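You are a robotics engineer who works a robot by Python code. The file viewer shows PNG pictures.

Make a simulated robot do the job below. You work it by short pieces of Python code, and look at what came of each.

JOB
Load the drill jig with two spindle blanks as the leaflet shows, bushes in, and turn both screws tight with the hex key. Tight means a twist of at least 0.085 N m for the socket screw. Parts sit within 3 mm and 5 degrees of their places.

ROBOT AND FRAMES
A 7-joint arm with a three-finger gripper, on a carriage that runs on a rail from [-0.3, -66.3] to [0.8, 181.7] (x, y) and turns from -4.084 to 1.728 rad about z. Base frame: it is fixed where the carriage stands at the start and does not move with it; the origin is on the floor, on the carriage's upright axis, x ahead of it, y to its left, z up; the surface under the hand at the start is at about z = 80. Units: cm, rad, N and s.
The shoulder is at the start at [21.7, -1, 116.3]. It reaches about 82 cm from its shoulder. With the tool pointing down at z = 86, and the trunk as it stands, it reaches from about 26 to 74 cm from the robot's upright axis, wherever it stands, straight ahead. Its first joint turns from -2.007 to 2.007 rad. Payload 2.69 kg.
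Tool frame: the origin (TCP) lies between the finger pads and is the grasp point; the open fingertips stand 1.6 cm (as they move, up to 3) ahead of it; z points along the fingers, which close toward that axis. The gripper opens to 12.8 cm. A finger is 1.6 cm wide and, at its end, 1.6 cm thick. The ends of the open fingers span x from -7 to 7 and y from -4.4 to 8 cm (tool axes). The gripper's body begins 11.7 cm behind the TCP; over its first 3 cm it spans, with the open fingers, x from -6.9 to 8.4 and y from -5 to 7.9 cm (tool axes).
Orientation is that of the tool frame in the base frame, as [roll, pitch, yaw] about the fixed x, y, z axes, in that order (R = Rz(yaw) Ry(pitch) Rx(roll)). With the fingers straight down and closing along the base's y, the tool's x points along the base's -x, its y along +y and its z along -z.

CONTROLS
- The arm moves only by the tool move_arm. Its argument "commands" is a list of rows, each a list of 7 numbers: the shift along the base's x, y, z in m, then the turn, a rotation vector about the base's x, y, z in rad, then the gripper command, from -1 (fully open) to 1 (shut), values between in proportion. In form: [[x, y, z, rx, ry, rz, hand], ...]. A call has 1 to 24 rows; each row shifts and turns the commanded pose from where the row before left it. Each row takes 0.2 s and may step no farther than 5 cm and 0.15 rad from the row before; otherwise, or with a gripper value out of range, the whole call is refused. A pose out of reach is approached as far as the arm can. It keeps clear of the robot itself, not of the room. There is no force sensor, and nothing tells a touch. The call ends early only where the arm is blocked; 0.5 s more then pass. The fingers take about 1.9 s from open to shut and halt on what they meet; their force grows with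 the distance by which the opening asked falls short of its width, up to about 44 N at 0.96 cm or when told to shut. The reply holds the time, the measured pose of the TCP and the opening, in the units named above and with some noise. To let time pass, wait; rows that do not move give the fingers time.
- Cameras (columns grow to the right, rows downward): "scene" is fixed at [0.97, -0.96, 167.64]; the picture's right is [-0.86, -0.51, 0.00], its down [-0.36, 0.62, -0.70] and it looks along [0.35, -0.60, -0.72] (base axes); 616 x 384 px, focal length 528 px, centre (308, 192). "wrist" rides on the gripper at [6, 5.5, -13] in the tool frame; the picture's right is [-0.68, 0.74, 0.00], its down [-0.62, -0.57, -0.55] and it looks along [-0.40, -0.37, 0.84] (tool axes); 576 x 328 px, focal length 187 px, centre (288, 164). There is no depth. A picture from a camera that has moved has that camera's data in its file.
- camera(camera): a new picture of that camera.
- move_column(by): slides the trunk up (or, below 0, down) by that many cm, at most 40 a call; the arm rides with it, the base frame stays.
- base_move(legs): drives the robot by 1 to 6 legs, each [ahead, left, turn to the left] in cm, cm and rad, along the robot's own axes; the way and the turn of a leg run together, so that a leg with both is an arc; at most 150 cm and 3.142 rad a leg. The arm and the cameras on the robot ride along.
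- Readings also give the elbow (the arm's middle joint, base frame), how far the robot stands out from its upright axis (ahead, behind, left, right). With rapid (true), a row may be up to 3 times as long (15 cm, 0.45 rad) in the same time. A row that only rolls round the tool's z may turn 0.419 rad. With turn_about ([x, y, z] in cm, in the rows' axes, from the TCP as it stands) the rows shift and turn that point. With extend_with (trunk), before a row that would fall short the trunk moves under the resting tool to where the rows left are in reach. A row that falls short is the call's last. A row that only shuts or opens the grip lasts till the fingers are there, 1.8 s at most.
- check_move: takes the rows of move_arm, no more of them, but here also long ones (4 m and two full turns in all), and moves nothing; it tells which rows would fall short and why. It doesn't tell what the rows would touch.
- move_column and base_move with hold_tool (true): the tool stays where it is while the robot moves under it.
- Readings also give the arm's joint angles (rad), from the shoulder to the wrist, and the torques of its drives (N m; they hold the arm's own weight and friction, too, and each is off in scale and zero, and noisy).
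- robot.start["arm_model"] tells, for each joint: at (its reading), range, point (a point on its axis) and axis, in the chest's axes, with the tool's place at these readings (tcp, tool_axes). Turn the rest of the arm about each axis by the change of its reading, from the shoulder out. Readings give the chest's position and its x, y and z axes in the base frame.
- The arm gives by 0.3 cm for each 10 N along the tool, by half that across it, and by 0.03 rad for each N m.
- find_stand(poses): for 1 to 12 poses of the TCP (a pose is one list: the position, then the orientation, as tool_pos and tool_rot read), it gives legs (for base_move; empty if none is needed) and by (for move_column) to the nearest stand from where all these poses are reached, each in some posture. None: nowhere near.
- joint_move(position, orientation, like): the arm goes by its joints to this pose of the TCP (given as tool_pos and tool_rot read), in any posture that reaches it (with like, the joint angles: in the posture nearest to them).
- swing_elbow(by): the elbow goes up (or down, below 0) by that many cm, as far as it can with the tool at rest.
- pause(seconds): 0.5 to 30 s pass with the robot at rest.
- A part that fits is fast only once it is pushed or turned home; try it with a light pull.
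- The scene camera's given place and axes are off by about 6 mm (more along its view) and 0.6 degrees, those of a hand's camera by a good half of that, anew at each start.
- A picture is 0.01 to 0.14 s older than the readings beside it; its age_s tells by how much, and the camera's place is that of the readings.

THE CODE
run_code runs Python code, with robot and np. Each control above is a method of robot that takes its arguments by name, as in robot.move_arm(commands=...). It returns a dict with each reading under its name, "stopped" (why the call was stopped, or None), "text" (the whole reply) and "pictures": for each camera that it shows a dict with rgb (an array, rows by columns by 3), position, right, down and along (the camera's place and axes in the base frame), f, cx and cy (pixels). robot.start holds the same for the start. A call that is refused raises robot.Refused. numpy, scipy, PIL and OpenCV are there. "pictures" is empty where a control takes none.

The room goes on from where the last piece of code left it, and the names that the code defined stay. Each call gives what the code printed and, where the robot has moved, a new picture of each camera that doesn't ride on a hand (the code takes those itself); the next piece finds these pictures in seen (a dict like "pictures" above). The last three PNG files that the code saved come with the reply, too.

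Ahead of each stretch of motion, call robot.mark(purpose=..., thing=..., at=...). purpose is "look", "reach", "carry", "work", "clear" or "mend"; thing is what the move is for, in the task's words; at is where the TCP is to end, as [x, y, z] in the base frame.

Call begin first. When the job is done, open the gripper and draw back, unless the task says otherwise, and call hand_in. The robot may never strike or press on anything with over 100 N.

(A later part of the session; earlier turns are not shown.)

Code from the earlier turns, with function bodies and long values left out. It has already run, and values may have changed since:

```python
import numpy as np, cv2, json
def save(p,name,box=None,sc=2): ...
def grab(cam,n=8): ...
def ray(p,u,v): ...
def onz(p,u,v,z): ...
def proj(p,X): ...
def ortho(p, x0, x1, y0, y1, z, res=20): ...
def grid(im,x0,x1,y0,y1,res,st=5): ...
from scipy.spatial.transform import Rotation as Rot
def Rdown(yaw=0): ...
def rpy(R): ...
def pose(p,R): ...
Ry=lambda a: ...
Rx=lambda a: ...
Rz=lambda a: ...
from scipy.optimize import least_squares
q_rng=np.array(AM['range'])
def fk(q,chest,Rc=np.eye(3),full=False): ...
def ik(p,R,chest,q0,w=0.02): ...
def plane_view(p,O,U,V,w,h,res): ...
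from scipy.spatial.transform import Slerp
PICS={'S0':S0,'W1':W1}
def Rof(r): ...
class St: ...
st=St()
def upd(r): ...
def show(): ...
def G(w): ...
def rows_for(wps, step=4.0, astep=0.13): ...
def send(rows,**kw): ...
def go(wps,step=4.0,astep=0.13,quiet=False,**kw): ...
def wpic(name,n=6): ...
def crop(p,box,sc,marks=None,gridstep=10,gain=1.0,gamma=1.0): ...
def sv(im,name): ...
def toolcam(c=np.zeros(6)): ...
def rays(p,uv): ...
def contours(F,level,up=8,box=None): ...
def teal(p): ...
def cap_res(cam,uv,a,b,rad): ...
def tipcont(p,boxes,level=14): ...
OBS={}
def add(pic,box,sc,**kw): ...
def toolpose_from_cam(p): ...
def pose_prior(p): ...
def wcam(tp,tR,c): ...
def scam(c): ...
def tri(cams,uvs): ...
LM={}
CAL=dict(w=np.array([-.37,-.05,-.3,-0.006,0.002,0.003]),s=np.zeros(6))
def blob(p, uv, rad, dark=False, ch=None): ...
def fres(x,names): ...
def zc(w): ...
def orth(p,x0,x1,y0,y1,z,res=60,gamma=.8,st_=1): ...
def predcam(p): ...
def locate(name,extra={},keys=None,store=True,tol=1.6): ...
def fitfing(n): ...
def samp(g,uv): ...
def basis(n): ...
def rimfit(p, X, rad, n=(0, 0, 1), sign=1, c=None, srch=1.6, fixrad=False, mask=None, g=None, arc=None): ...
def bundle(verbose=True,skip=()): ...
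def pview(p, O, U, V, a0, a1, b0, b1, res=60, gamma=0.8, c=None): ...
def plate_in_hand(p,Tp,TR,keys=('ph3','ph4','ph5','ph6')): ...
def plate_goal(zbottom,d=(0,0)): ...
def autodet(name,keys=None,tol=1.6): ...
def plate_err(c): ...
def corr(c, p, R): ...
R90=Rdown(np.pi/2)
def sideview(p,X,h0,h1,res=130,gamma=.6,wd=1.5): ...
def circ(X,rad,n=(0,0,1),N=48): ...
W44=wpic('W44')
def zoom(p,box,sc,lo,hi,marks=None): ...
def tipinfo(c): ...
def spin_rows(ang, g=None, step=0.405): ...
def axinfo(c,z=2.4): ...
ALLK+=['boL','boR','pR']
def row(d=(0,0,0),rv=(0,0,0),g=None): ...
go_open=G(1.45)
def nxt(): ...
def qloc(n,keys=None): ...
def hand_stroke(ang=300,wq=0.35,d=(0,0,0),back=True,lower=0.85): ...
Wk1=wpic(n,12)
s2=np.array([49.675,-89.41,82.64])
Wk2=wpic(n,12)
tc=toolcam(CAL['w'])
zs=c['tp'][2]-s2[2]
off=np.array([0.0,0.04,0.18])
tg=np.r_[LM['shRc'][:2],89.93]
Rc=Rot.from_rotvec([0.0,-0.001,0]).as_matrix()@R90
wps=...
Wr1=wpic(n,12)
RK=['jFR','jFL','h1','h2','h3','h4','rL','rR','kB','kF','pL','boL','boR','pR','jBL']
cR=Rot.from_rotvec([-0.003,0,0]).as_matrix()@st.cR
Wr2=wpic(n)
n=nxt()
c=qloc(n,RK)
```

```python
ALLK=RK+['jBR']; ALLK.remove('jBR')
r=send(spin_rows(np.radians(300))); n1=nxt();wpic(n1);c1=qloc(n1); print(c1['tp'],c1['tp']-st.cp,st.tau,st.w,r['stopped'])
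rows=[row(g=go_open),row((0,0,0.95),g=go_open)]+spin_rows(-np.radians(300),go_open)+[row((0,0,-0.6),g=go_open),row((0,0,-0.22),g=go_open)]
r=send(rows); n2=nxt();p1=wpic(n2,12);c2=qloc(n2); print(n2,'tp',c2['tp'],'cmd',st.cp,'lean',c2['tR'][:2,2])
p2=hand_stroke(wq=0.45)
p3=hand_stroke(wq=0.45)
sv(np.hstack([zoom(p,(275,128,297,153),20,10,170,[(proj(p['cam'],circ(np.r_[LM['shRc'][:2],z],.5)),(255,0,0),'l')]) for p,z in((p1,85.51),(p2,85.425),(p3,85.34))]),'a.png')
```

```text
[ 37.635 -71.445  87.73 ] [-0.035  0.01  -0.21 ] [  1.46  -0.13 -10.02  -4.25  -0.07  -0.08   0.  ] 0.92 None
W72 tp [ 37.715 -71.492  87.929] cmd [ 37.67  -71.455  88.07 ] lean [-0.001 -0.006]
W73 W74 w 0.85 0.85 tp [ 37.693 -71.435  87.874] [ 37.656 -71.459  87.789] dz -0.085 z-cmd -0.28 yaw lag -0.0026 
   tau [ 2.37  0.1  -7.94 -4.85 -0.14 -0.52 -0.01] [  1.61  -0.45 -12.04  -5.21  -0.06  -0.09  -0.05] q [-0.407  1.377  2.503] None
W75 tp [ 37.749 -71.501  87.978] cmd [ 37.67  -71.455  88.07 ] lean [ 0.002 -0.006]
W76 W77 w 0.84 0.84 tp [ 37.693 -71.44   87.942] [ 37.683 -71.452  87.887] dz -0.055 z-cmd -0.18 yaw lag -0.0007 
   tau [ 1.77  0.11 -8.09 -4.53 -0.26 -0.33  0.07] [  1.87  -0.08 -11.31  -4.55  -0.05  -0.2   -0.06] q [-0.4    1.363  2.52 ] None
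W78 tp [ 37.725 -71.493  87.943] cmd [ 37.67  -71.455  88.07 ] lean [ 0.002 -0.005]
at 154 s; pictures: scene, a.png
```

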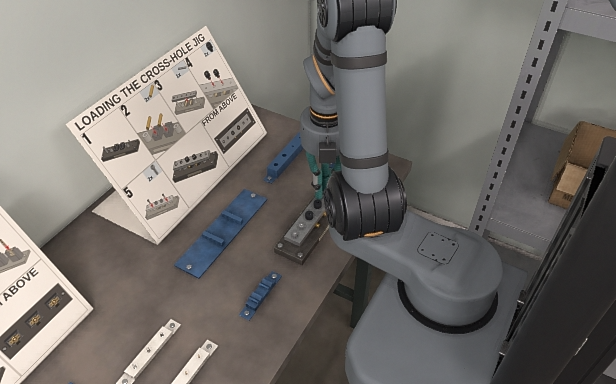

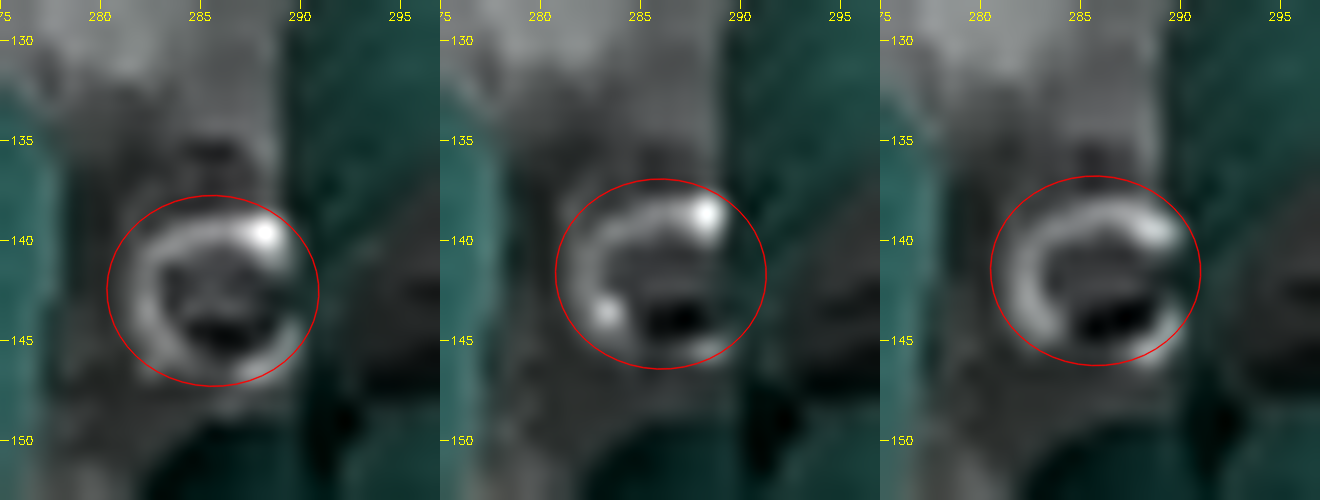

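```python
hand_stroke(ang=300,wq=0.45,d=(0,0,-0.04),back=False)
sv(np.hstack([orth(p,32,45,-91,-83,81.7,70,.5) for p in (Wk1,Wr1)]),'a.png')
sv(np.hstack([orth(p,32,45,-91,-83,80.4,70,.5) for p in (Wk1,Wr1)]),'b.png')
```

```text
W79 W80 w 0.83 0.83 tp [ 37.696 -71.43   87.925] [ 37.651 -71.462  87.832] dz -0.092 z-cmd -0.20 yaw lag -0.0063 
   tau [ 2.08  0.82 -8.18 -4.06 -0.18 -0.4  -0.05] [  1.64  -0.05 -10.52  -5.55  -0.26  -0.74   0.11] q [-0.4    1.368  2.512] None
at 158 s; pictures: scene, a.png, b.png
```

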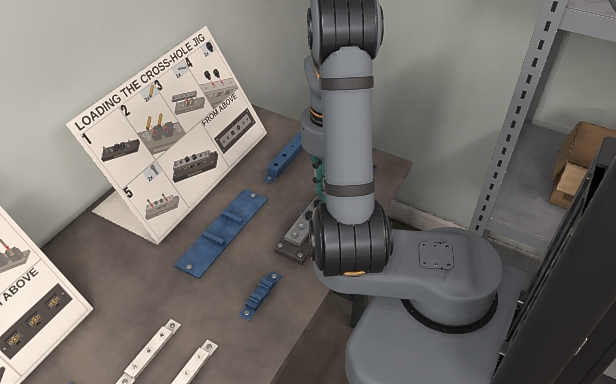

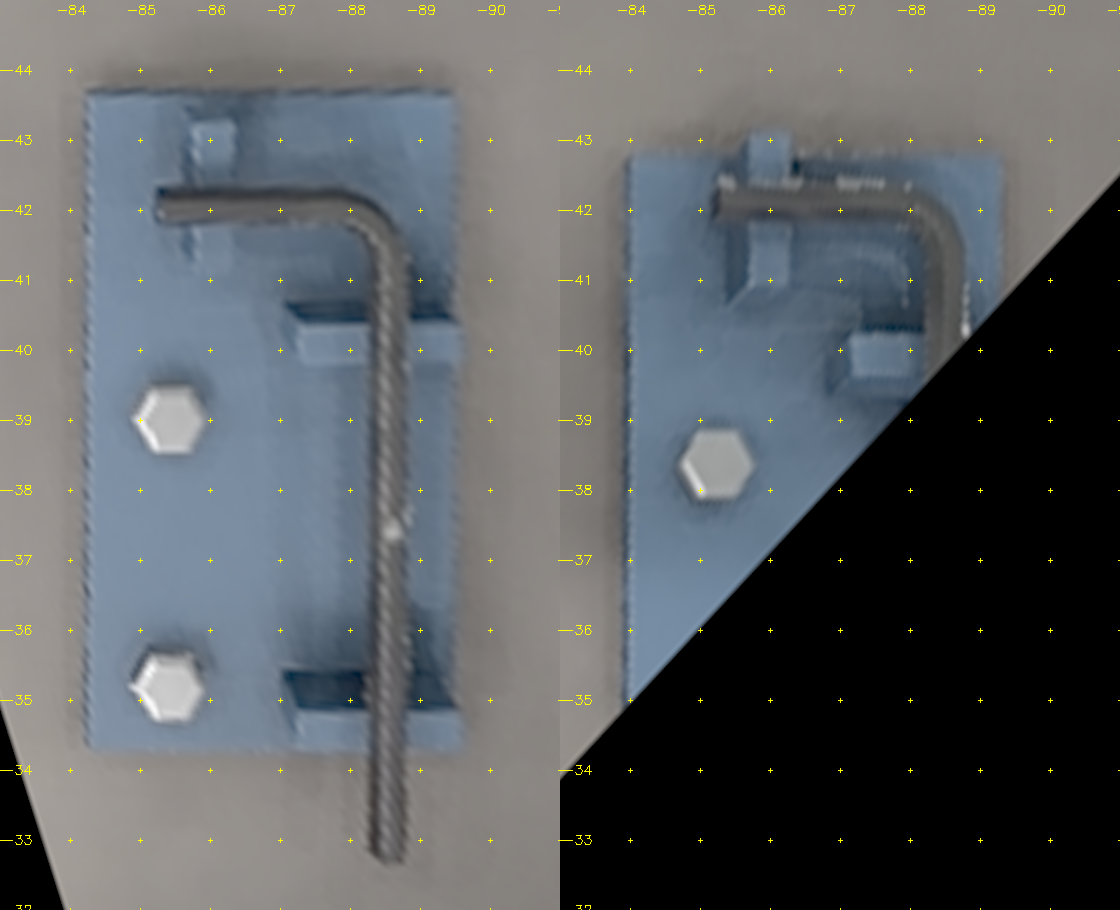

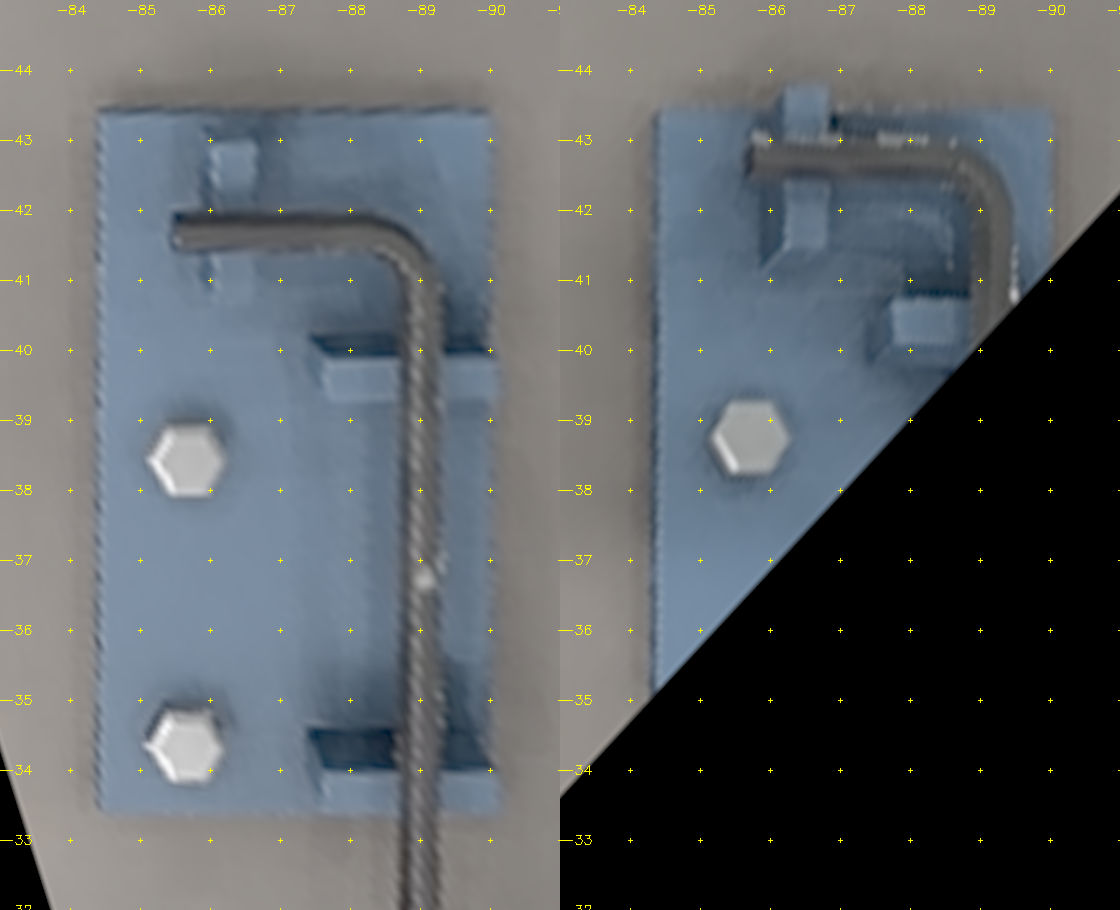

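```python
chest=np.array([-0.28,-52.0,108.3]); Rch=Rz(-0.0048)
def ik2(p,R,q0,ch=chest,w=0.05,qpref=None):
    qp=q0 if qpref is None else qpref
    def f(q):
        pp,RR=fk(q,ch,Rch)
        return np.r_[pp-p,20*Rot.from_matrix(RR@R.T).as_rotvec(),w*(q-qp)]
    s=least_squares(f,np.clip(q0,q_rng[:,0]+1e-3,q_rng[:,1]-1e-3),bounds=(q_rng[:,0],q_rng[:,1]))
    return s.x,np.linalg.norm(s.fun[:6])
al=np.radians(28)
rodc=np.array([37.35,-88.55,81.73]); ktip=np.array([42.06,-85.25,81.73])
for yaw0 in (0,np.pi):
    Rg=Rx(al)@Rdown(yaw0); sgn=1 if yaw0==0 else 1
    pg=rodc-Rg@[0,0.35,2.45]
    tipT=Rg.T@(ktip-pg)
    q,e=ik2(pg,Rg,np.array([0.5,0.4,0.5,2.0,-0.2,0.7,-1.1 if yaw0==0 else 2.0])); print('grasp',q,e,tipT)
    for S in (np.array([37.68,-71.48,85.0]),np.array([37.7,-61.46,85.0])):
        qq=np.array([0.0,0.4,0.3,2.0,0.0,1.5,0.0 if yaw0==0 else -2.9])
        res={}
        for seq in (range(-90,31,30),range(-90,-241,-30)):
            qs=qq.copy()
            for ph in seq:
                R=Rz(np.radians(ph))@Rx(-np.pi/2)@Rg; p=S-R@tipT
                if ph==-90:
                    best=min([ik2(p,R,np.r_[0.0,0.4,0.9,1.3,0.0,1.9,q7]) for q7 in(-2.5,0,2.5)],key=lambda t:t[1]+1e-3*abs(t[0][6])); qs,e=best
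                else: qs,e=ik2(p,R,qs)
                res[ph]=(qs.copy(),e,fk(qs,chest,Rch,True)[2][5])
        for ph in sorted(res,reverse=True): print(ph,res[ph][0],round(res[ph][1],2),'wrist',res[ph][2].round(0))
        print()
```

```text
grasp [ 0.844  0.227  0.954  1.382 -0.194  1.487 -1.632] 0.0005407067107433136 [-4.71   3.264  3.999]
30 [-1.858  2.356  0.753  2.419 -2.862  1.287  1.183] 2.09 wrist [ 23. -49. 103.]
0 [-1.12   1.44   0.771  2.566 -2.369  1.361  1.388] 0.0 wrist [ 33. -45. 103.]
-30 [-0.235  0.135  0.781  2.367 -1.308  1.269  1.224] 0.0 wrist [ 47. -46. 103.]
-60 [-0.121  0.219  0.918  1.819 -1.071  1.704  0.816] 0.0 wrist [ 58. -54. 103.]
-90 [ 0.066  0.236  1.1    1.326 -1.059  2.21   0.584] 0.0 wrist [ 64. -67. 103.]
-120 [ 0.327  0.174  1.23   1.009 -1.069  2.626  0.5  ] 0.0 wrist [ 63. -81. 103.]
-150 [ 0.32   0.47   1.259  0.942 -0.871  2.661  0.679] 0.0 wrist [ 55. -92. 103.]
-180 [ 0.084  1.044  1.267  0.923 -0.619  2.566  0.918] 0.0 wrist [ 42. -98. 103.]
-210 [-0.224  1.639  1.239  0.988 -0.246  2.319  1.255] 0.0 wrist [ 28. -97. 103.]
-240 [-0.477  2.107  1.071  1.4    0.255  1.822  1.543] 0.0 wrist [ 17. -89. 103.]

30 [ 0.683 -2.146  0.771  2.566 -1.008  1.088  1.421] 0.0 wrist [ 20. -41. 103.]
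0 [ 0.045 -1.05   0.771  2.566 -0.932  1.079  1.412] 0.0 wrist [ 33. -35. 103.]
-30 [-0.4    0.037  0.799  2.255 -1.046  1.359  1.125] 0.0 wrist [ 47. -36. 103.]
-60 [-0.264  0.154  0.927  1.794 -0.919  1.774  0.853] 0.0 wrist [ 58. -44. 103.]
-90 [-0.094  0.23   1.054  1.445 -0.861  2.132  0.75 ] 0.0 wrist [ 64. -57. 103.]
-120 [ 0.056  0.342  1.109  1.304 -0.712  2.272  0.832] 0.0 wrist [ 63. -71. 103.]
-150 [ 0.061  0.648  1.085  1.364 -0.458  2.167  1.028] 0.0 wrist [ 55. -82. 103.]
-180 [-0.013  1.055  1.014  1.55  -0.175  1.946  1.215] 0.0 wrist [ 42. -88. 103.]
-210 [-0.106  1.48   0.915  1.828  0.123  1.672  1.326] 0.0 wrist [ 28. -87. 103.]
-240 [-0.197  1.903  0.814  2.181  0.459  1.389  1.3  ] 0.0 wrist [ 17. -79. 103.]

grasp [ 0.831  0.238  0.931  1.417 -0.186  1.471  1.514] 0.0005029665480849778 [ 4.71  -2.564  3.999]
30 [ 1.4   -2.356  0.802  2.566 -1.57   1.17  -1.656] 0.38 wrist [ 21. -50. 102.]
0 [ 0.563 -1.42   0.8    2.566 -1.109  1.078 -1.677] 0.0 wrist [ 33. -44. 102.]
-30 [-0.118 -0.062  0.806  2.356 -1.23   1.259 -1.903] 0.0 wrist [ 47. -46. 102.]
-60 [-0.037  0.095  0.937  1.811 -1.036  1.703 -2.306] 0.0 wrist [ 59. -54. 102.]
-90 [ 0.12   0.162  1.121  1.309 -1.041  2.211 -2.544] 0.0 wrist [ 65. -67. 102.]
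-120 [ 0.367  0.122  1.257  0.975 -1.07   2.642 -2.644] 0.0 wrist [ 63. -81. 102.]
-150 [ 0.346  0.439  1.281  0.917 -0.867  2.663 -2.459] 0.0 wrist [ 55. -93. 102.]
-180 [ 0.099  1.028  1.287  0.905 -0.616  2.562 -2.222] 0.0 wrist [ 42. -99. 102.]
-210 [-0.213  1.633  1.259  0.97  -0.25   2.32  -1.891] 0.0 wrist [ 28. -97. 102.]
-240 [-0.474  2.11   1.091  1.385  0.25   1.822 -1.605] 0.0 wrist [ 17. -89. 102.]

30 [ 0.651 -2.135  0.8    2.566 -0.989  1.058 -1.692] 0.0 wrist [ 20. -40. 102.]
0 [ 0.012 -1.013  0.8    2.566 -0.942  1.052 -1.699] 0.0 wrist [ 33. -34. 102.]
-30 [-0.295 -0.132  0.824  2.233 -0.985  1.359 -2.008] 0.0 wrist [ 47. -36. 102.]
-60 [-0.185  0.039  0.948  1.779 -0.887  1.773 -2.272] 0.0 wrist [ 59. -44. 102.]
-90 [-0.034  0.149  1.074  1.429 -0.839  2.127 -2.375] 0.0 wrist [ 65. -57. 102.]
-120 [ 0.11   0.27   1.127  1.292 -0.688  2.258 -2.29 ] 0.0 wrist [ 63. -71. 102.]
-150 [ 0.117  0.578  1.096  1.373 -0.428  2.134 -2.091] 0.0 wrist [ 55. -83. 102.]
-180 [ 0.051  0.982  1.017  1.581 -0.145  1.899 -1.915] 0.0 wrist [ 42. -89. 102.]
-210 [-0.033  1.41   0.918  1.871  0.146  1.625 -1.823] 0.0 wrist [ 28. -87. 102.]
-240 [-0.12   1.847  0.827  2.22   0.47   1.35  -1.871] 0.0 wrist [ 17. -79. 102.]
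at 158 s; pictures: none, as the robot has not moved
```

```python
robot.mark(purpose='clear',thing='second screw',at=[37.7,-72.5,90.5])
rodc=np.array([37.24,-88.55,81.73])
RG=Rz(-0.005)@Rx(al)@Rdown(0)
pg=rodc-RG@[0,0.42,2.45]; pre=pg-RG[:,2]*3.2; print(pg,pre)
r=send([row(g=go_open),row((0,0,1.3),g=go_open)]+spin_rows(-np.radians(92),go_open))
robot.mark(purpose='reach',thing='hex key',at=[float(x) for x in pg.round(1)])
wps=[((37.7,-74,91),Rdown(np.radians(-95)),G(2.0)),((37.4,-88,90),Rx(al*0.8)@Rdown(np.radians(-16)),None),(pre+[0,0.05,0.2],RG,None,2)]
rows,*_=rows_for(wps,4,0.145); print(len(rows),robot.check_move(commands=rows)['text'])
r=go(wps,4,0.145)
n=nxt(); Wk4=wpic(n,12); c=locate(n,keys=['kB','kF','h1','h2','h3','h4','jFR','jBR'],tol=2.2)
sv(crop(Wk4,(0,0,576,328),2.5,gridstep=20),'a.png')
```

```text
[ 37.232 -90.071  83.696] [ 37.225 -91.573  86.521]
16 every row is in reach
t 164.0 pos [ 37.16 -91.59  86.66] cmd [ 37.225 -91.523  86.721] rot [2.65, 0.004, 3.138] rerr [ 0.003 -0.004  0.001] w 1.97 stopped None
   q [ 0.719  0.415  0.96   1.222 -0.309  1.696 -1.731] tau [  0.74   0.75 -14.19  -4.03   0.28   0.6    0.1 ] chest [-0.21, -52.04, 108.16]
W81 tp [ 37.218 -91.539  86.577] d [ 0.059 -0.016 -0.012] rot vs cmd [ 0.003 -0.004  0.001] tp-cmd [-0.007 -0.015 -0.145] {'kF': [-0.2, 0.2], 'h1': [-0.1, -0.0], 'h2': [-0.1, -0.1], 'h3': [0.1, -0.1], 'h4': [-0.2, 0.1], 'jFR': [0.1, 0.4], 'jBR': [0.3, -0.5]}
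at 164 s; pictures: scene, a.png
```

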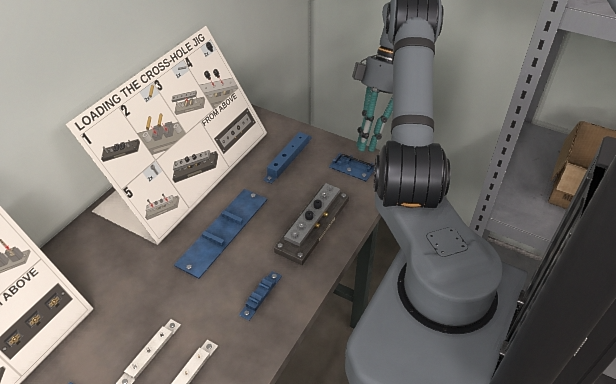

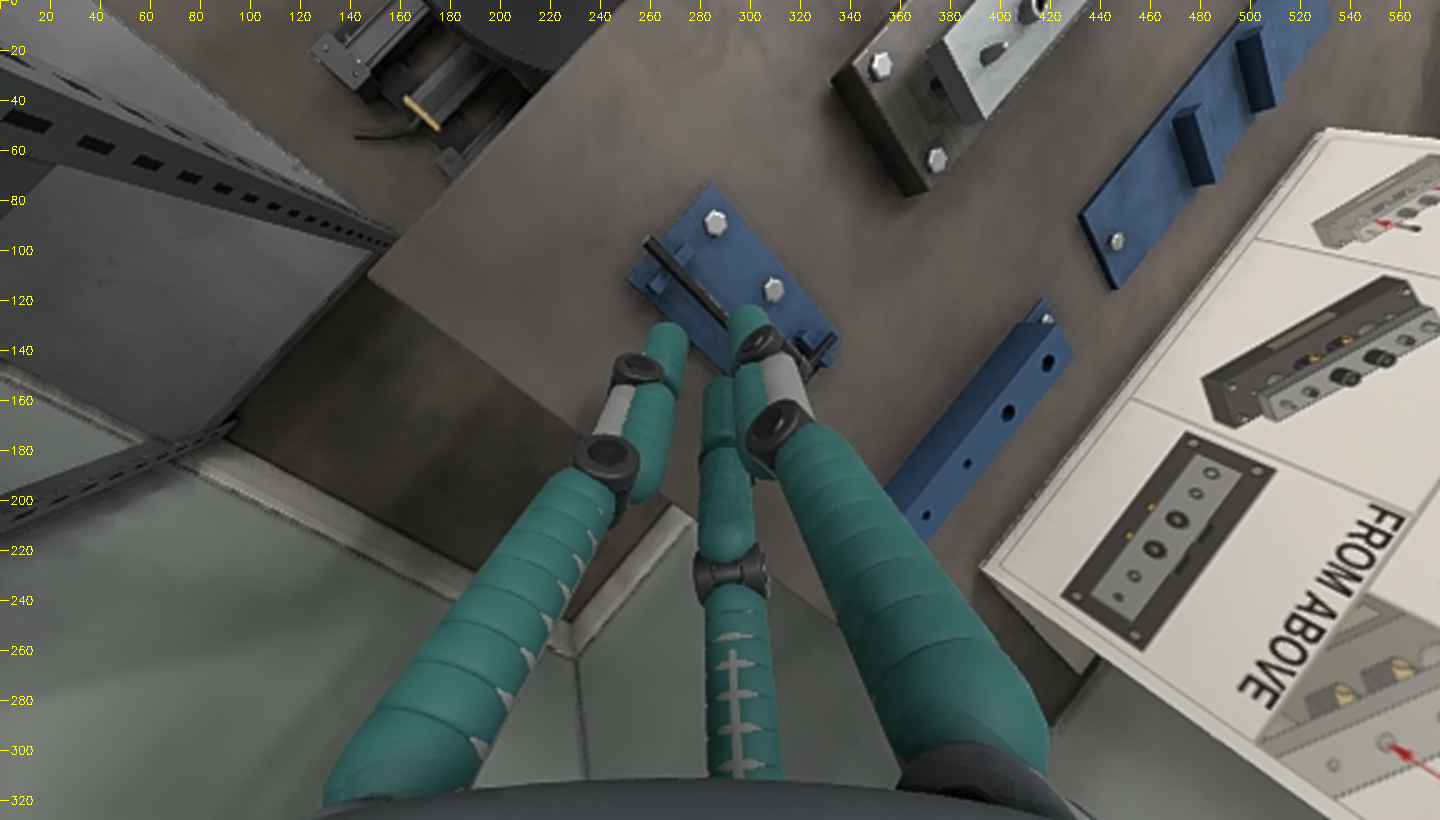

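```python
for k,uv in (('kB',(773,289)),):
    b=blob(Wk4,np.array(uv)/2.5,4.2); OBS[('W81',k)]=b
bundle(False)
sv(np.hstack([orth(p,32,44,-91,-84,81.73,90,.45,1) for p in (Wk2,Wk4)]),'a.png')
sv(np.hstack([zoom(Wk4,(248,85,288,125),15,5,110),zoom(Wk4,(305,120,345,160),15,5,110)]),'b.png')
sv(np.vstack([np.hstack([zoom(Wk2,(170,20,230,80),10,5,110),zoom(Wr1,(115,10,175,70),10,5,110)])]),'c.png')
print(proj(Wk2['cam'],ktip))
```

```text
wrist [-0.242  0.147 -0.418] [ 0.6 -1.8  2.2] +- [0.015 0.015 0.064 0.    0.    0.001] 
scene [ 0.061 -0.135 -0.375  0.    -0.008 -0.013] axis res [-0.207 -0.017]
W79 d [ 0.011 -0.006 -0.033 -0.    -0.     0.   ] rms 0.10 []
W80 d [ 0.039  0.066  0.012 -0.    -0.     0.001] rms 0.16 []
W81 d [ 0.029 -0.001 -0.02  -0.     0.     0.   ] rms 0.12 []
[209.005  67.58 ]
at 164 s; pictures: a.png, b.png, c.png
```

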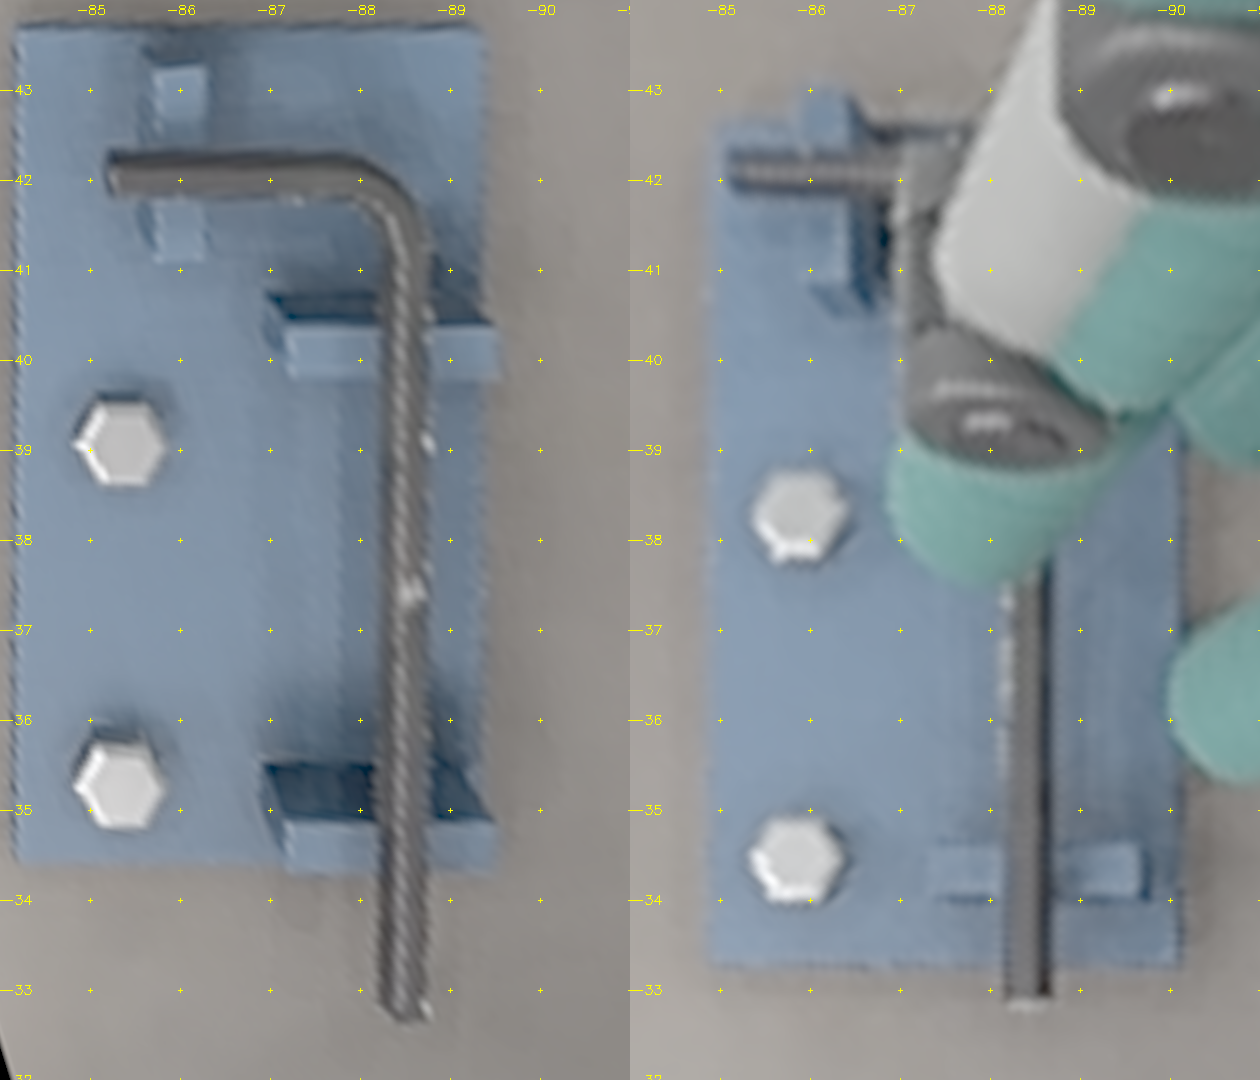

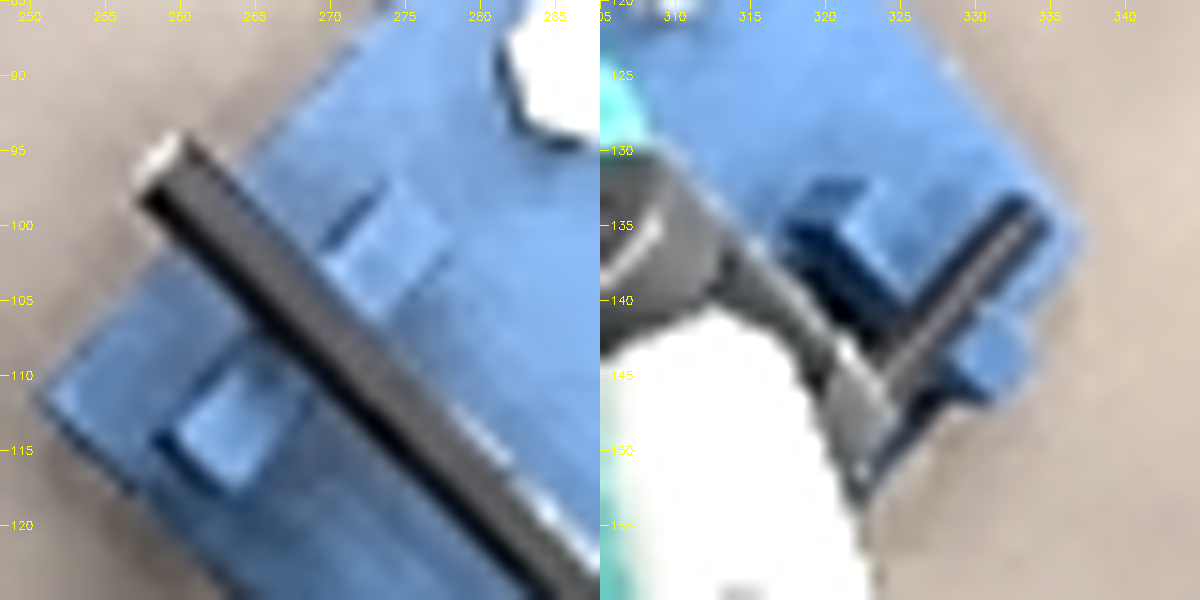

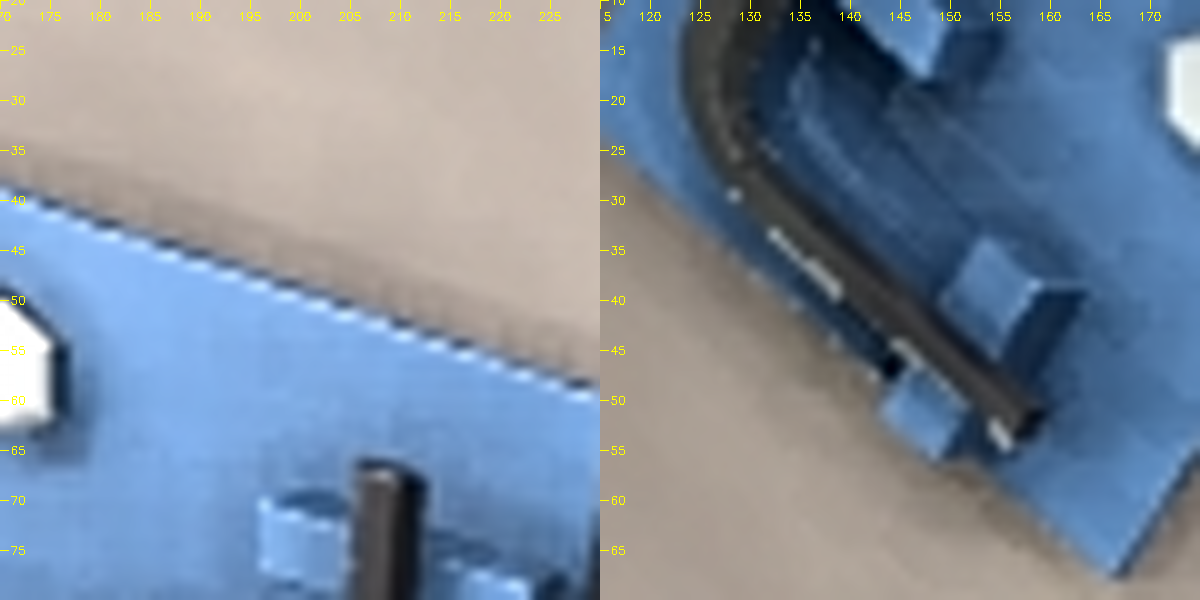

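```python
def band(p,P0,along,across,l0,l1,half=0.6,c=None,ch=2):
    c=c or p['cam']; ls=np.linspace(l0,l1,25); ts=np.linspace(-half,half,121)
    X=np.array(P0)+ls[:,None,None]*np.array(along)+ts[None,:,None]*np.array(across)
    g=p['rgbf'][...,ch] if ch is not None else p['rgbf'].mean(2)
    pr=np.median(samp(g,proj(c,X)),0); d=np.gradient(pr)
    i=d[:60].argmin(); j=60+d[60:].argmax()
    return (ts[i]+ts[j])/2,ts[j]-ts[i]
rowsA=[];bA=[]
for nm,l0,l1 in(('W64',35.8,37.0),('W65',35.8,37.0),('W81',35,36.5),('W64',38,39.3),('W65',38,39.0),('W67',40.3,41),('W64',32.9,33.8),('W81',33.3,33.9)):
    p=PICS[nm]; o,wd=band(p,[0,-88.46,81.75],[1,0,0],[0,1,0],l0,l1); C=p['cam']['position']; y=-88.46+o; s=(C[1]-y)/(C[2]-81.75)
    print(nm,l0,'y %.3f w %.3f slope %.3f'%(y,wd*np.cos(np.arctan(s)),s)); rowsA.append([1,(l0+l1)/2-37.2,-s]);bA.append(y)
print(np.linalg.lstsq(np.array(rowsA),np.array(bA),rcond=None)[0])
rowsA=[];bA=[]
for nm,l0,l1 in(('W64',-87.6,-86.6),('W65',-87.6,-86.6),('W67',-87.6,-86.6),('W64',-85.6,-85.35),('W65',-85.6,-85.35),('W67',-85.6,-85.35),('W81',-85.8,-85.3)):
    p=PICS[nm]; o,wd=band(p,[42.08,0,81.75],[0,1,0],[1,0,0],l0,l1); C=p['cam']['position']; x=42.08+o; s=(C[0]-x)/(C[2]-81.75)
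    print(nm,l0,'x %.3f w %.3f slope %.3f'%(x,wd*np.cos(np.arctan(s)),s)); rowsA.append([1,-s]);bA.append(x)
print(np.linalg.lstsq(np.array(rowsA),np.array(bA),rcond=None)[0])
print(Wk4['cam']['tp'],Rot.from_matrix(Wk4['cam']['tR']@RG.T).as_rotvec())
```

```text
W64 35.8 y -88.540 w 0.679 slope 0.352
W65 35.8 y -88.545 w 0.638 slope 0.413
W81 35 y -88.445 w 0.478 slope -0.229
W64 38 y -88.505 w 0.519 slope 0.351
W65 38 y -88.510 w 0.537 slope 0.411
W67 40.3 y -88.310 w 0.712 slope 0.513
W64 32.9 y -88.470 w 0.529 slope 0.349
W81 33.3 y -88.430 w 0.546 slope -0.230
[-88.434   0.016   0.112]
W64 -87.6 x 42.045 w 0.547 slope 0.290
W65 -87.6 x 42.055 w 0.560 slope 0.330
W67 -87.6 x 42.060 w 0.435 slope -0.466
W64 -85.6 x 42.050 w 0.576 slope 0.290
W65 -85.6 x 42.075 w 0.560 slope 0.329
W67 -85.6 x 42.090 w 0.326 slope -0.468
W81 -85.8 x 42.075 w 0.463 slope -0.555
[42.063  0.023]
[ 37.188 -91.523  86.568] [ 0.003 -0.004  0.001]
at 164 s; pictures: none, as the robot has not moved
```

```python
rodc=np.array([37.22,-88.44,81.78]); ktip=np.array([42.07,-85.2,81.77])
p1=rodc-RG@[0,0.43,2.78]; p2=rodc-RG@[0,0.38,2.53]
cp1,cR=corr(Wk4['cam'],p1,RG); cR=Rot.from_rotvec([0,-0.001,0]).as_matrix()@cR
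cp1=cp1+[0,0,0.03]
r=go([(cp1-RG[:,2]*0.9,cR,None,2),(cp1,None,None,2)])
KK=['kB','kF','h1','h2','h3','h4','jFR','jBR']
n=nxt(); Wk5=wpic(n,8); c=locate(n,keys=KK)
print('rod in tool',c['tR'].T@(rodc-c['tp']),'rot',Rot.from_matrix(c['tR']@RG.T).as_rotvec())
sv(crop(Wk5,(240,85,350,185),10,gamma=.55),'b.png')
```

```text
t 165.0 pos [ 37.35 -90.25  84.03] cmd [ 37.249 -90.125  84.216] rot [2.657, -0.004, 3.135] rerr [-0.001  0.001 -0.   ] w 1.97 stopped None
   q [ 0.663  0.471  0.974  1.306 -0.257  1.564 -1.689] tau [  0.77   0.65 -14.23  -3.94   0.25   0.6   -0.01] chest [-0.2, -52.03, 108.16]
W82 tp [ 37.259 -90.13   84.095] d [-0.006 -0.009  0.035] rot vs cmd [-0.     0.001 -0.001] tp-cmd [ 0.01  -0.005 -0.121] {'kF': [-0.2, 0.0], 'h1': [0.0, 0.0], 'h2': [0.1, 0.0], 'h3': [0.0, -0.0], 'h4': [0.0, 0.0], 'jFR': [0.1, 0.3], 'jBR': [0.0, -0.3]}
rod in tool [0.042 0.416 2.836] rot [-0.004  0.004 -0.002]
at 165 s; pictures: scene, b.png
```

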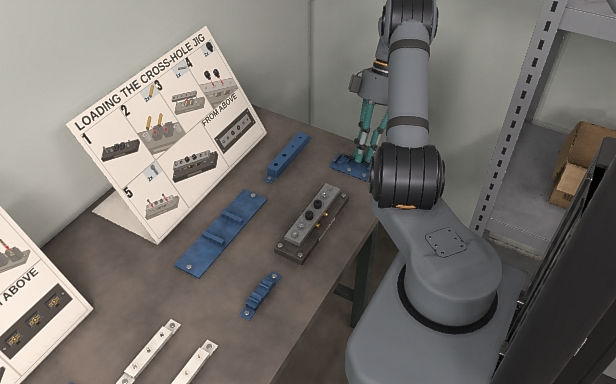

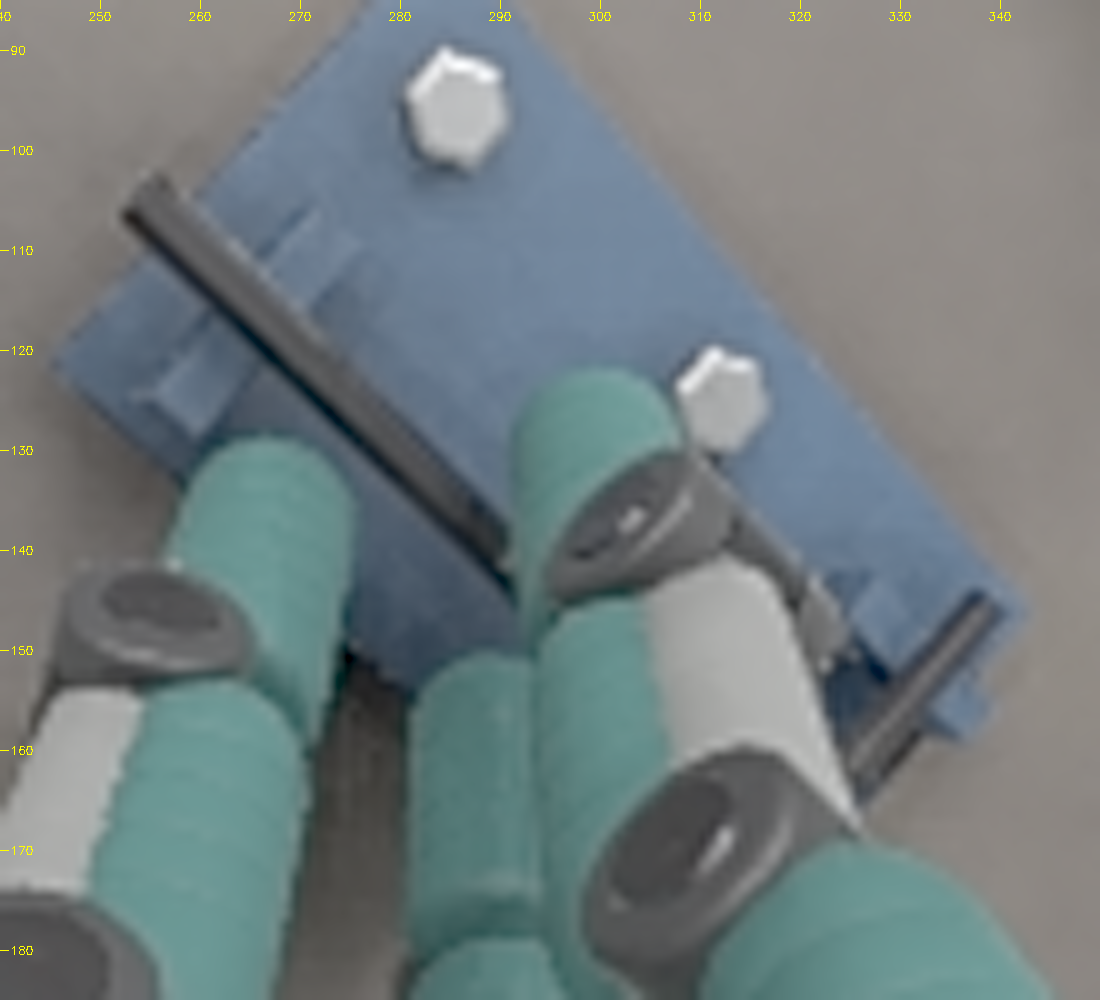

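```python
d=RG@np.array([0,0.04,0.37])
r=go([(st.cp+d,None,G(1.5),1),(None,None,None)])
n=nxt(); Wk6=wpic(n,8); c=locate(n,keys=KK)
print('rod in tool',c['tR'].T@(rodc-c['tp']))
r=go([(None,None,1.0),(None,None,None)])
n=nxt(); Wk7=wpic(n,8); c=locate(n,keys=KK)
print('rod in tool',c['tR'].T@(rodc-c['tp']))
sv(np.hstack([crop(Wk6,(245,95,345,175),7,gamma=.55),crop(Wk7,(245,95,345,175),7,gamma=.55)]),'b.png')
```

```text
t 166.4 pos [ 37.25 -90.02  83.8 ] cmd [ 37.25  -89.916  83.908] rot [2.657, -0.004, 3.135] rerr [-0.001  0.001 -0.   ] w 1.42 stopped None
   q [ 0.658  0.476  0.977  1.314 -0.251  1.55  -1.686] tau [  1.09   0.03 -13.59  -4.     0.24   0.57   0.  ] chest [-0.21, -52.03, 108.16]
W83 tp [ 37.27  -89.959  83.807] d [0.016 0.05  0.015] rot vs cmd [ 0.     0.001 -0.001] tp-cmd [ 0.02  -0.043 -0.101] {'kF': [-0.1, -0.0], 'h1': [0.0, -0.1], 'h2': [-0.0, -0.0], 'h3': [-0.0, -0.0], 'h4': [0.0, 0.0], 'jFR': [0.1, 0.3], 'jBR': [0.1, -0.3]}
rod in tool [0.053 0.397 2.502]
t 167.3 pos [ 37.25 -90.    83.83] cmd [ 37.25  -89.916  83.908] rot [2.655, -0.002, 3.135] rerr [ 0.001 -0.001 -0.   ] w 1.21 stopped None
   q [ 0.66   0.475  0.977  1.314 -0.251  1.553 -1.689] tau [  1.69  -0.14 -13.62  -4.16   0.12   0.41   0.04] chest [-0.22, -52.02, 108.16]
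W84 tp [ 37.255 -89.935  83.84 ] d [0.03  0.06  0.017] rot vs cmd [ 0.002 -0.001 -0.001] tp-cmd [ 0.005 -0.019 -0.068] {'kF': [-0.1, 0.0], 'h1': [0.1, -0.1], 'h2': [0.1, -0.1], 'h3': [-0.1, -0.0], 'h4': [-0.0, 0.1], 'jFR': [0.1, 0.3], 'jBR': [-0.0, -0.2]}
rod in tool [0.042 0.357 2.52 ]
at 167 s; pictures: scene, b.png
```

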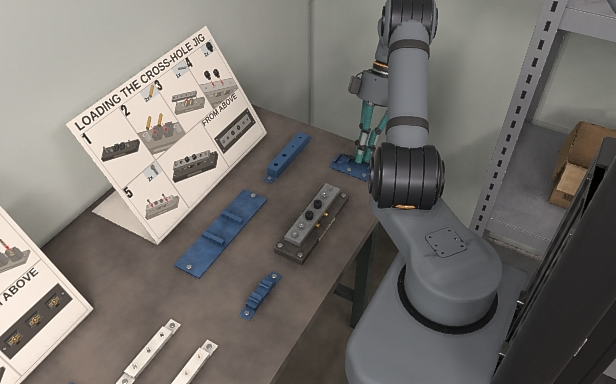

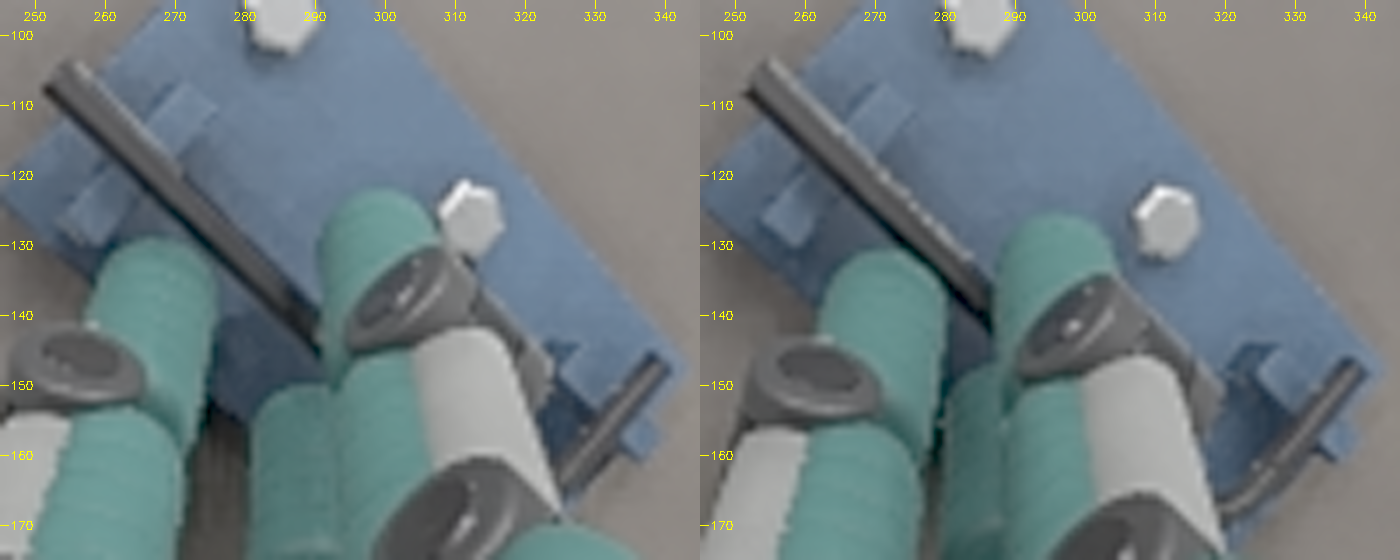

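```python
c=Wk7['cam']; KG=dict(tp=c['tp'].copy(),tR=c['tR'].copy(),cp=st.cp.copy(),cR=st.cR.copy())
# key frame in the tool: origin at the tip of the short arm, x toward the free end, z up the short arm
ex=Rz(-0.005)@[-1,0,0]; ez=Rz(-0.005)@[0,-1,0]; KRw=np.c_[ex,np.cross(ez,ex),ez]
KR=c['tR'].T@KRw; KT=c['tR'].T@(ktip-c['tp']); print(KT,KR)
robot.mark(purpose='carry',thing='hex key',at=[36,-67,90])
r=go([(st.cp+[0,0,0.4],None,None,2),(st.cp+[0,0,1.6],None,None,2)])
n=nxt(); Wk8=wpic(n,8); c=locate(n,keys=KK)
def keylines(KT,KR,cam):
    L=3.26
    pts=[KT+KR@np.array(v) for v in([0,0,0],[0,0,L-.9],[.26,0,L-.26],[.9,0,L],[9.2,0,L])]
    return [(proj(cam,np.array(pts)),(255,0,0),'l'),(proj(cam,circ(KT,.27,KR[:,2])),(0,255,0),'l')]
tc=toolcam(CAL['w'])
sv(np.hstack([crop(Wk7,(245,95,345,175),7,keylines(KT,KR,tc),gamma=.55),crop(Wk8,(245,95,345,175),7,keylines(KT,KR,tc),gamma=.55)]),'b.png')
```

```text
[-4.786  3.248  4.054] [[ 1.    -0.002 -0.002]
 [-0.002 -0.468 -0.884]
 [ 0.001  0.884 -0.468]]
t 168.5 pos [ 37.23 -90.17  85.34] cmd [ 37.25  -89.916  85.508] rot [2.657, -0.004, 3.135] rerr [-0.001  0.001 -0.   ] w 1.21 stopped None
   q [ 0.667  0.463  0.942  1.314 -0.269  1.595 -1.695] tau [  1.99  -0.39 -13.16  -4.23   0.13   0.74  -0.05] chest [-0.21, -52.04, 108.16]
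W85 tp [ 37.303 -90.019  85.418] d [0.003 0.11  0.032] rot vs cmd [0.    0.001 0.   ] tp-cmd [ 0.053 -0.103 -0.09 ] {'kF': [-0.1, -0.1], 'h1': [-0.0, 0.0], 'h2': [0.0, -0.0], 'h3': [-0.0, -0.0], 'h4': [0.1, 0.0], 'jFR': [0.1, 0.3], 'jBR': [0.0, -0.3]}
at 169 s; pictures: scene, b.png
```

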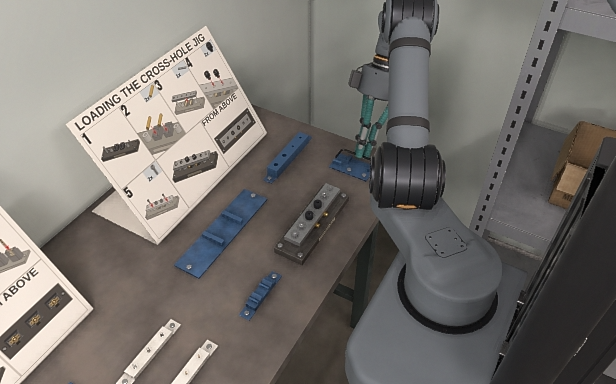

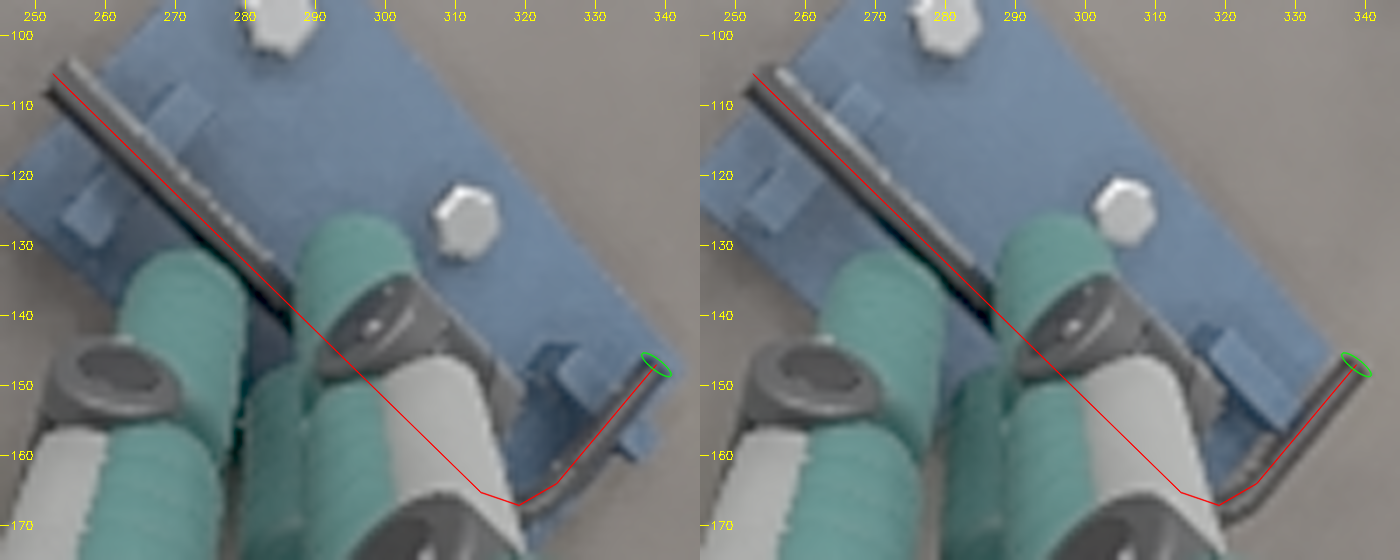

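```python
def keypose(tip,ph):
    R=Rz(np.radians(ph))@np.diag([-1.,-1,1])@KR.T; return np.array(tip)-R@KT,R
SR=np.array([37.675,-71.48,85.25]); SL=np.array([37.70,-61.465,85.245])
pf,Rf=keypose(SR+[0,0,0.6],-30); print(pf,rpy(Rf))
sl_=Slerp([0,1],Rot.from_matrix([st.cR,Rf]))
Ri=lambda t:sl_(t).as_matrix()
offk=np.array([0,0.03,0.15])
wpsK=[((37.1,-88.5,88.5),Ri(0.1),None),((36.3,-83,92),Ri(0.4),None),(pf+[0.3,-1.5,2.4],Ri(0.85),None),(pf+offk+[0,0,0.8],Rf,None,2),(pf+offk,None,None,2)]
rows,*_=rows_for(wpsK,4,0.13); print(len(rows),robot.check_move(commands=rows)['text'])
p=st.cp.copy();R=st.cR.copy()
for rw in rows:
    p=p+100*np.array(rw[:3]);R=Rot.from_rotvec(rw[3:6]).as_matrix()@R
    print((p+R@KT).round(1),(p+R@np.array([5.8,5.65,-13.4])).round(1),end=' | ')
# stroke check
def long_rows(poses):
    p=st.cp.copy();R=st.cR.copy();out=[]
    for p1,R1 in poses:
        out.append([float(x) for x in list((p1-p)/100)+list(Rot.from_matrix(R1@R.T).as_rotvec())+[st.g]]);p,R=p1,R1
    return out
ps=[(np.array(w[0]),w[1] if w[1] is not None else Rf) for w in wpsK]+[keypose(SR-[0,0,.3],ph) for ph in range(-40,-221,-10)]
print(robot.check_move(commands=long_rows(ps))['text'])
```

```text
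[ 34.561 -67.292  90.609] [-2.058  0.002  2.616]
16 every row is in reach
[ 42.  -84.7  84.5] [ 31.7 -89.2 101.7] | [ 42.  -84.4  85.5] [ 31.9 -87.3 103.2] | [ 41.8 -83.5  85.8] [ 32.3 -84.  104. ] | [ 41.6 -82.7  86.2] [ 32.6 -80.9 104.6] | [ 41.3 -82.   86.6] [ 33.  -77.8 104.9] | [ 41.1 -81.3  87.1] [ 33.5 -74.8 105. ] | [ 40.7 -79.7  86.9] [ 33.9 -70.9 104.2] | [ 40.3 -78.   86.9] [ 34.3 -67.1 103.3] | [ 39.9 -76.4  86.9] [ 34.8 -63.6 102.1] | [ 39.5 -74.8  87.1] [ 35.2 -60.2 100.8] | [ 39.  -73.2  87.3] [ 35.6 -57.   99.4] | [ 38.5 -71.6  87.7] [ 36.  -54.   97.9] | [ 38.1 -71.5  87.2] [ 36.4 -52.8  95.4] | [ 37.7 -71.4  86.8] [ 36.8 -51.8  92.8] | [ 37.7 -71.4  86.4] [ 36.8 -51.8  92.4] | [ 37.7 -71.4  86. ] [ 36.8 -51.8  92. ] | every row is in reach
at 169 s; pictures: scene
```

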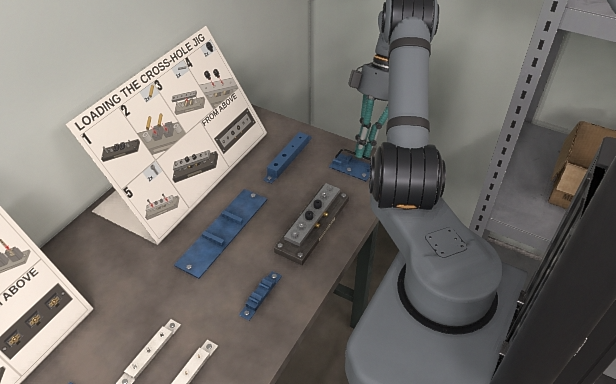

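```python
robot.mark(purpose='carry',thing='hex key',at=[float(x) for x in (pf-[0,0,.9]).round(1)])
r=go(wpsK,4,0.13)
n=nxt(); Wk9=wpic(n,12); c=locate(n,keys=['jFR','jFL','jBR','jBL','kB','kF','h1','h2','h3','h4','boL','boR'],tol=2.2,store=False)
def keyinfo(c):
    t=c['tp']+c['tR']@KT; Rw=c['tR']@KR
    print('   tip',t,'lean',Rw[:2,2],'phi %.2f'%np.degrees(np.arctan2(-Rw[1,0],-Rw[0,0]))); return t,Rw
keyinfo(c)
sv(crop(Wk9,(0,0,576,328),2.5,gridstep=20),'a.png')
sv(crop(Wk9,(310,105,390,185),13,keylines(KT,KR,tc)+[(proj(c,circ(SR,.5)),(0,255,255),'l')],gamma=.7),'b.png')
```

```text
t 172.2 pos [ 34.59 -67.32  90.67] cmd [ 34.561 -67.262  90.759] rot [-2.063, 0.007, 2.618] rerr [ 0.002 -0.007  0.002] w 1.21 stopped None
   q [-0.82   0.99   0.789  2.159 -1.522  1.361  0.993] tau [  2.07   0.33 -10.9   -0.23  -0.28   0.83  -0.15] chest [-0.26, -51.98, 108.3]
W86 tp [ 34.613 -67.329  90.724] d [ 0.011 -0.006  0.097] rot vs cmd [ 0.002 -0.008  0.001] tp-cmd [ 0.052 -0.068 -0.035] {'jBR': [0.1, 0.3], 'kF': [-0.3, -0.2]}
   tip [ 37.77  -71.506  85.983] lean [-0.008 -0.002] phi -29.92
at 172 s; pictures: scene, a.png, b.png
```

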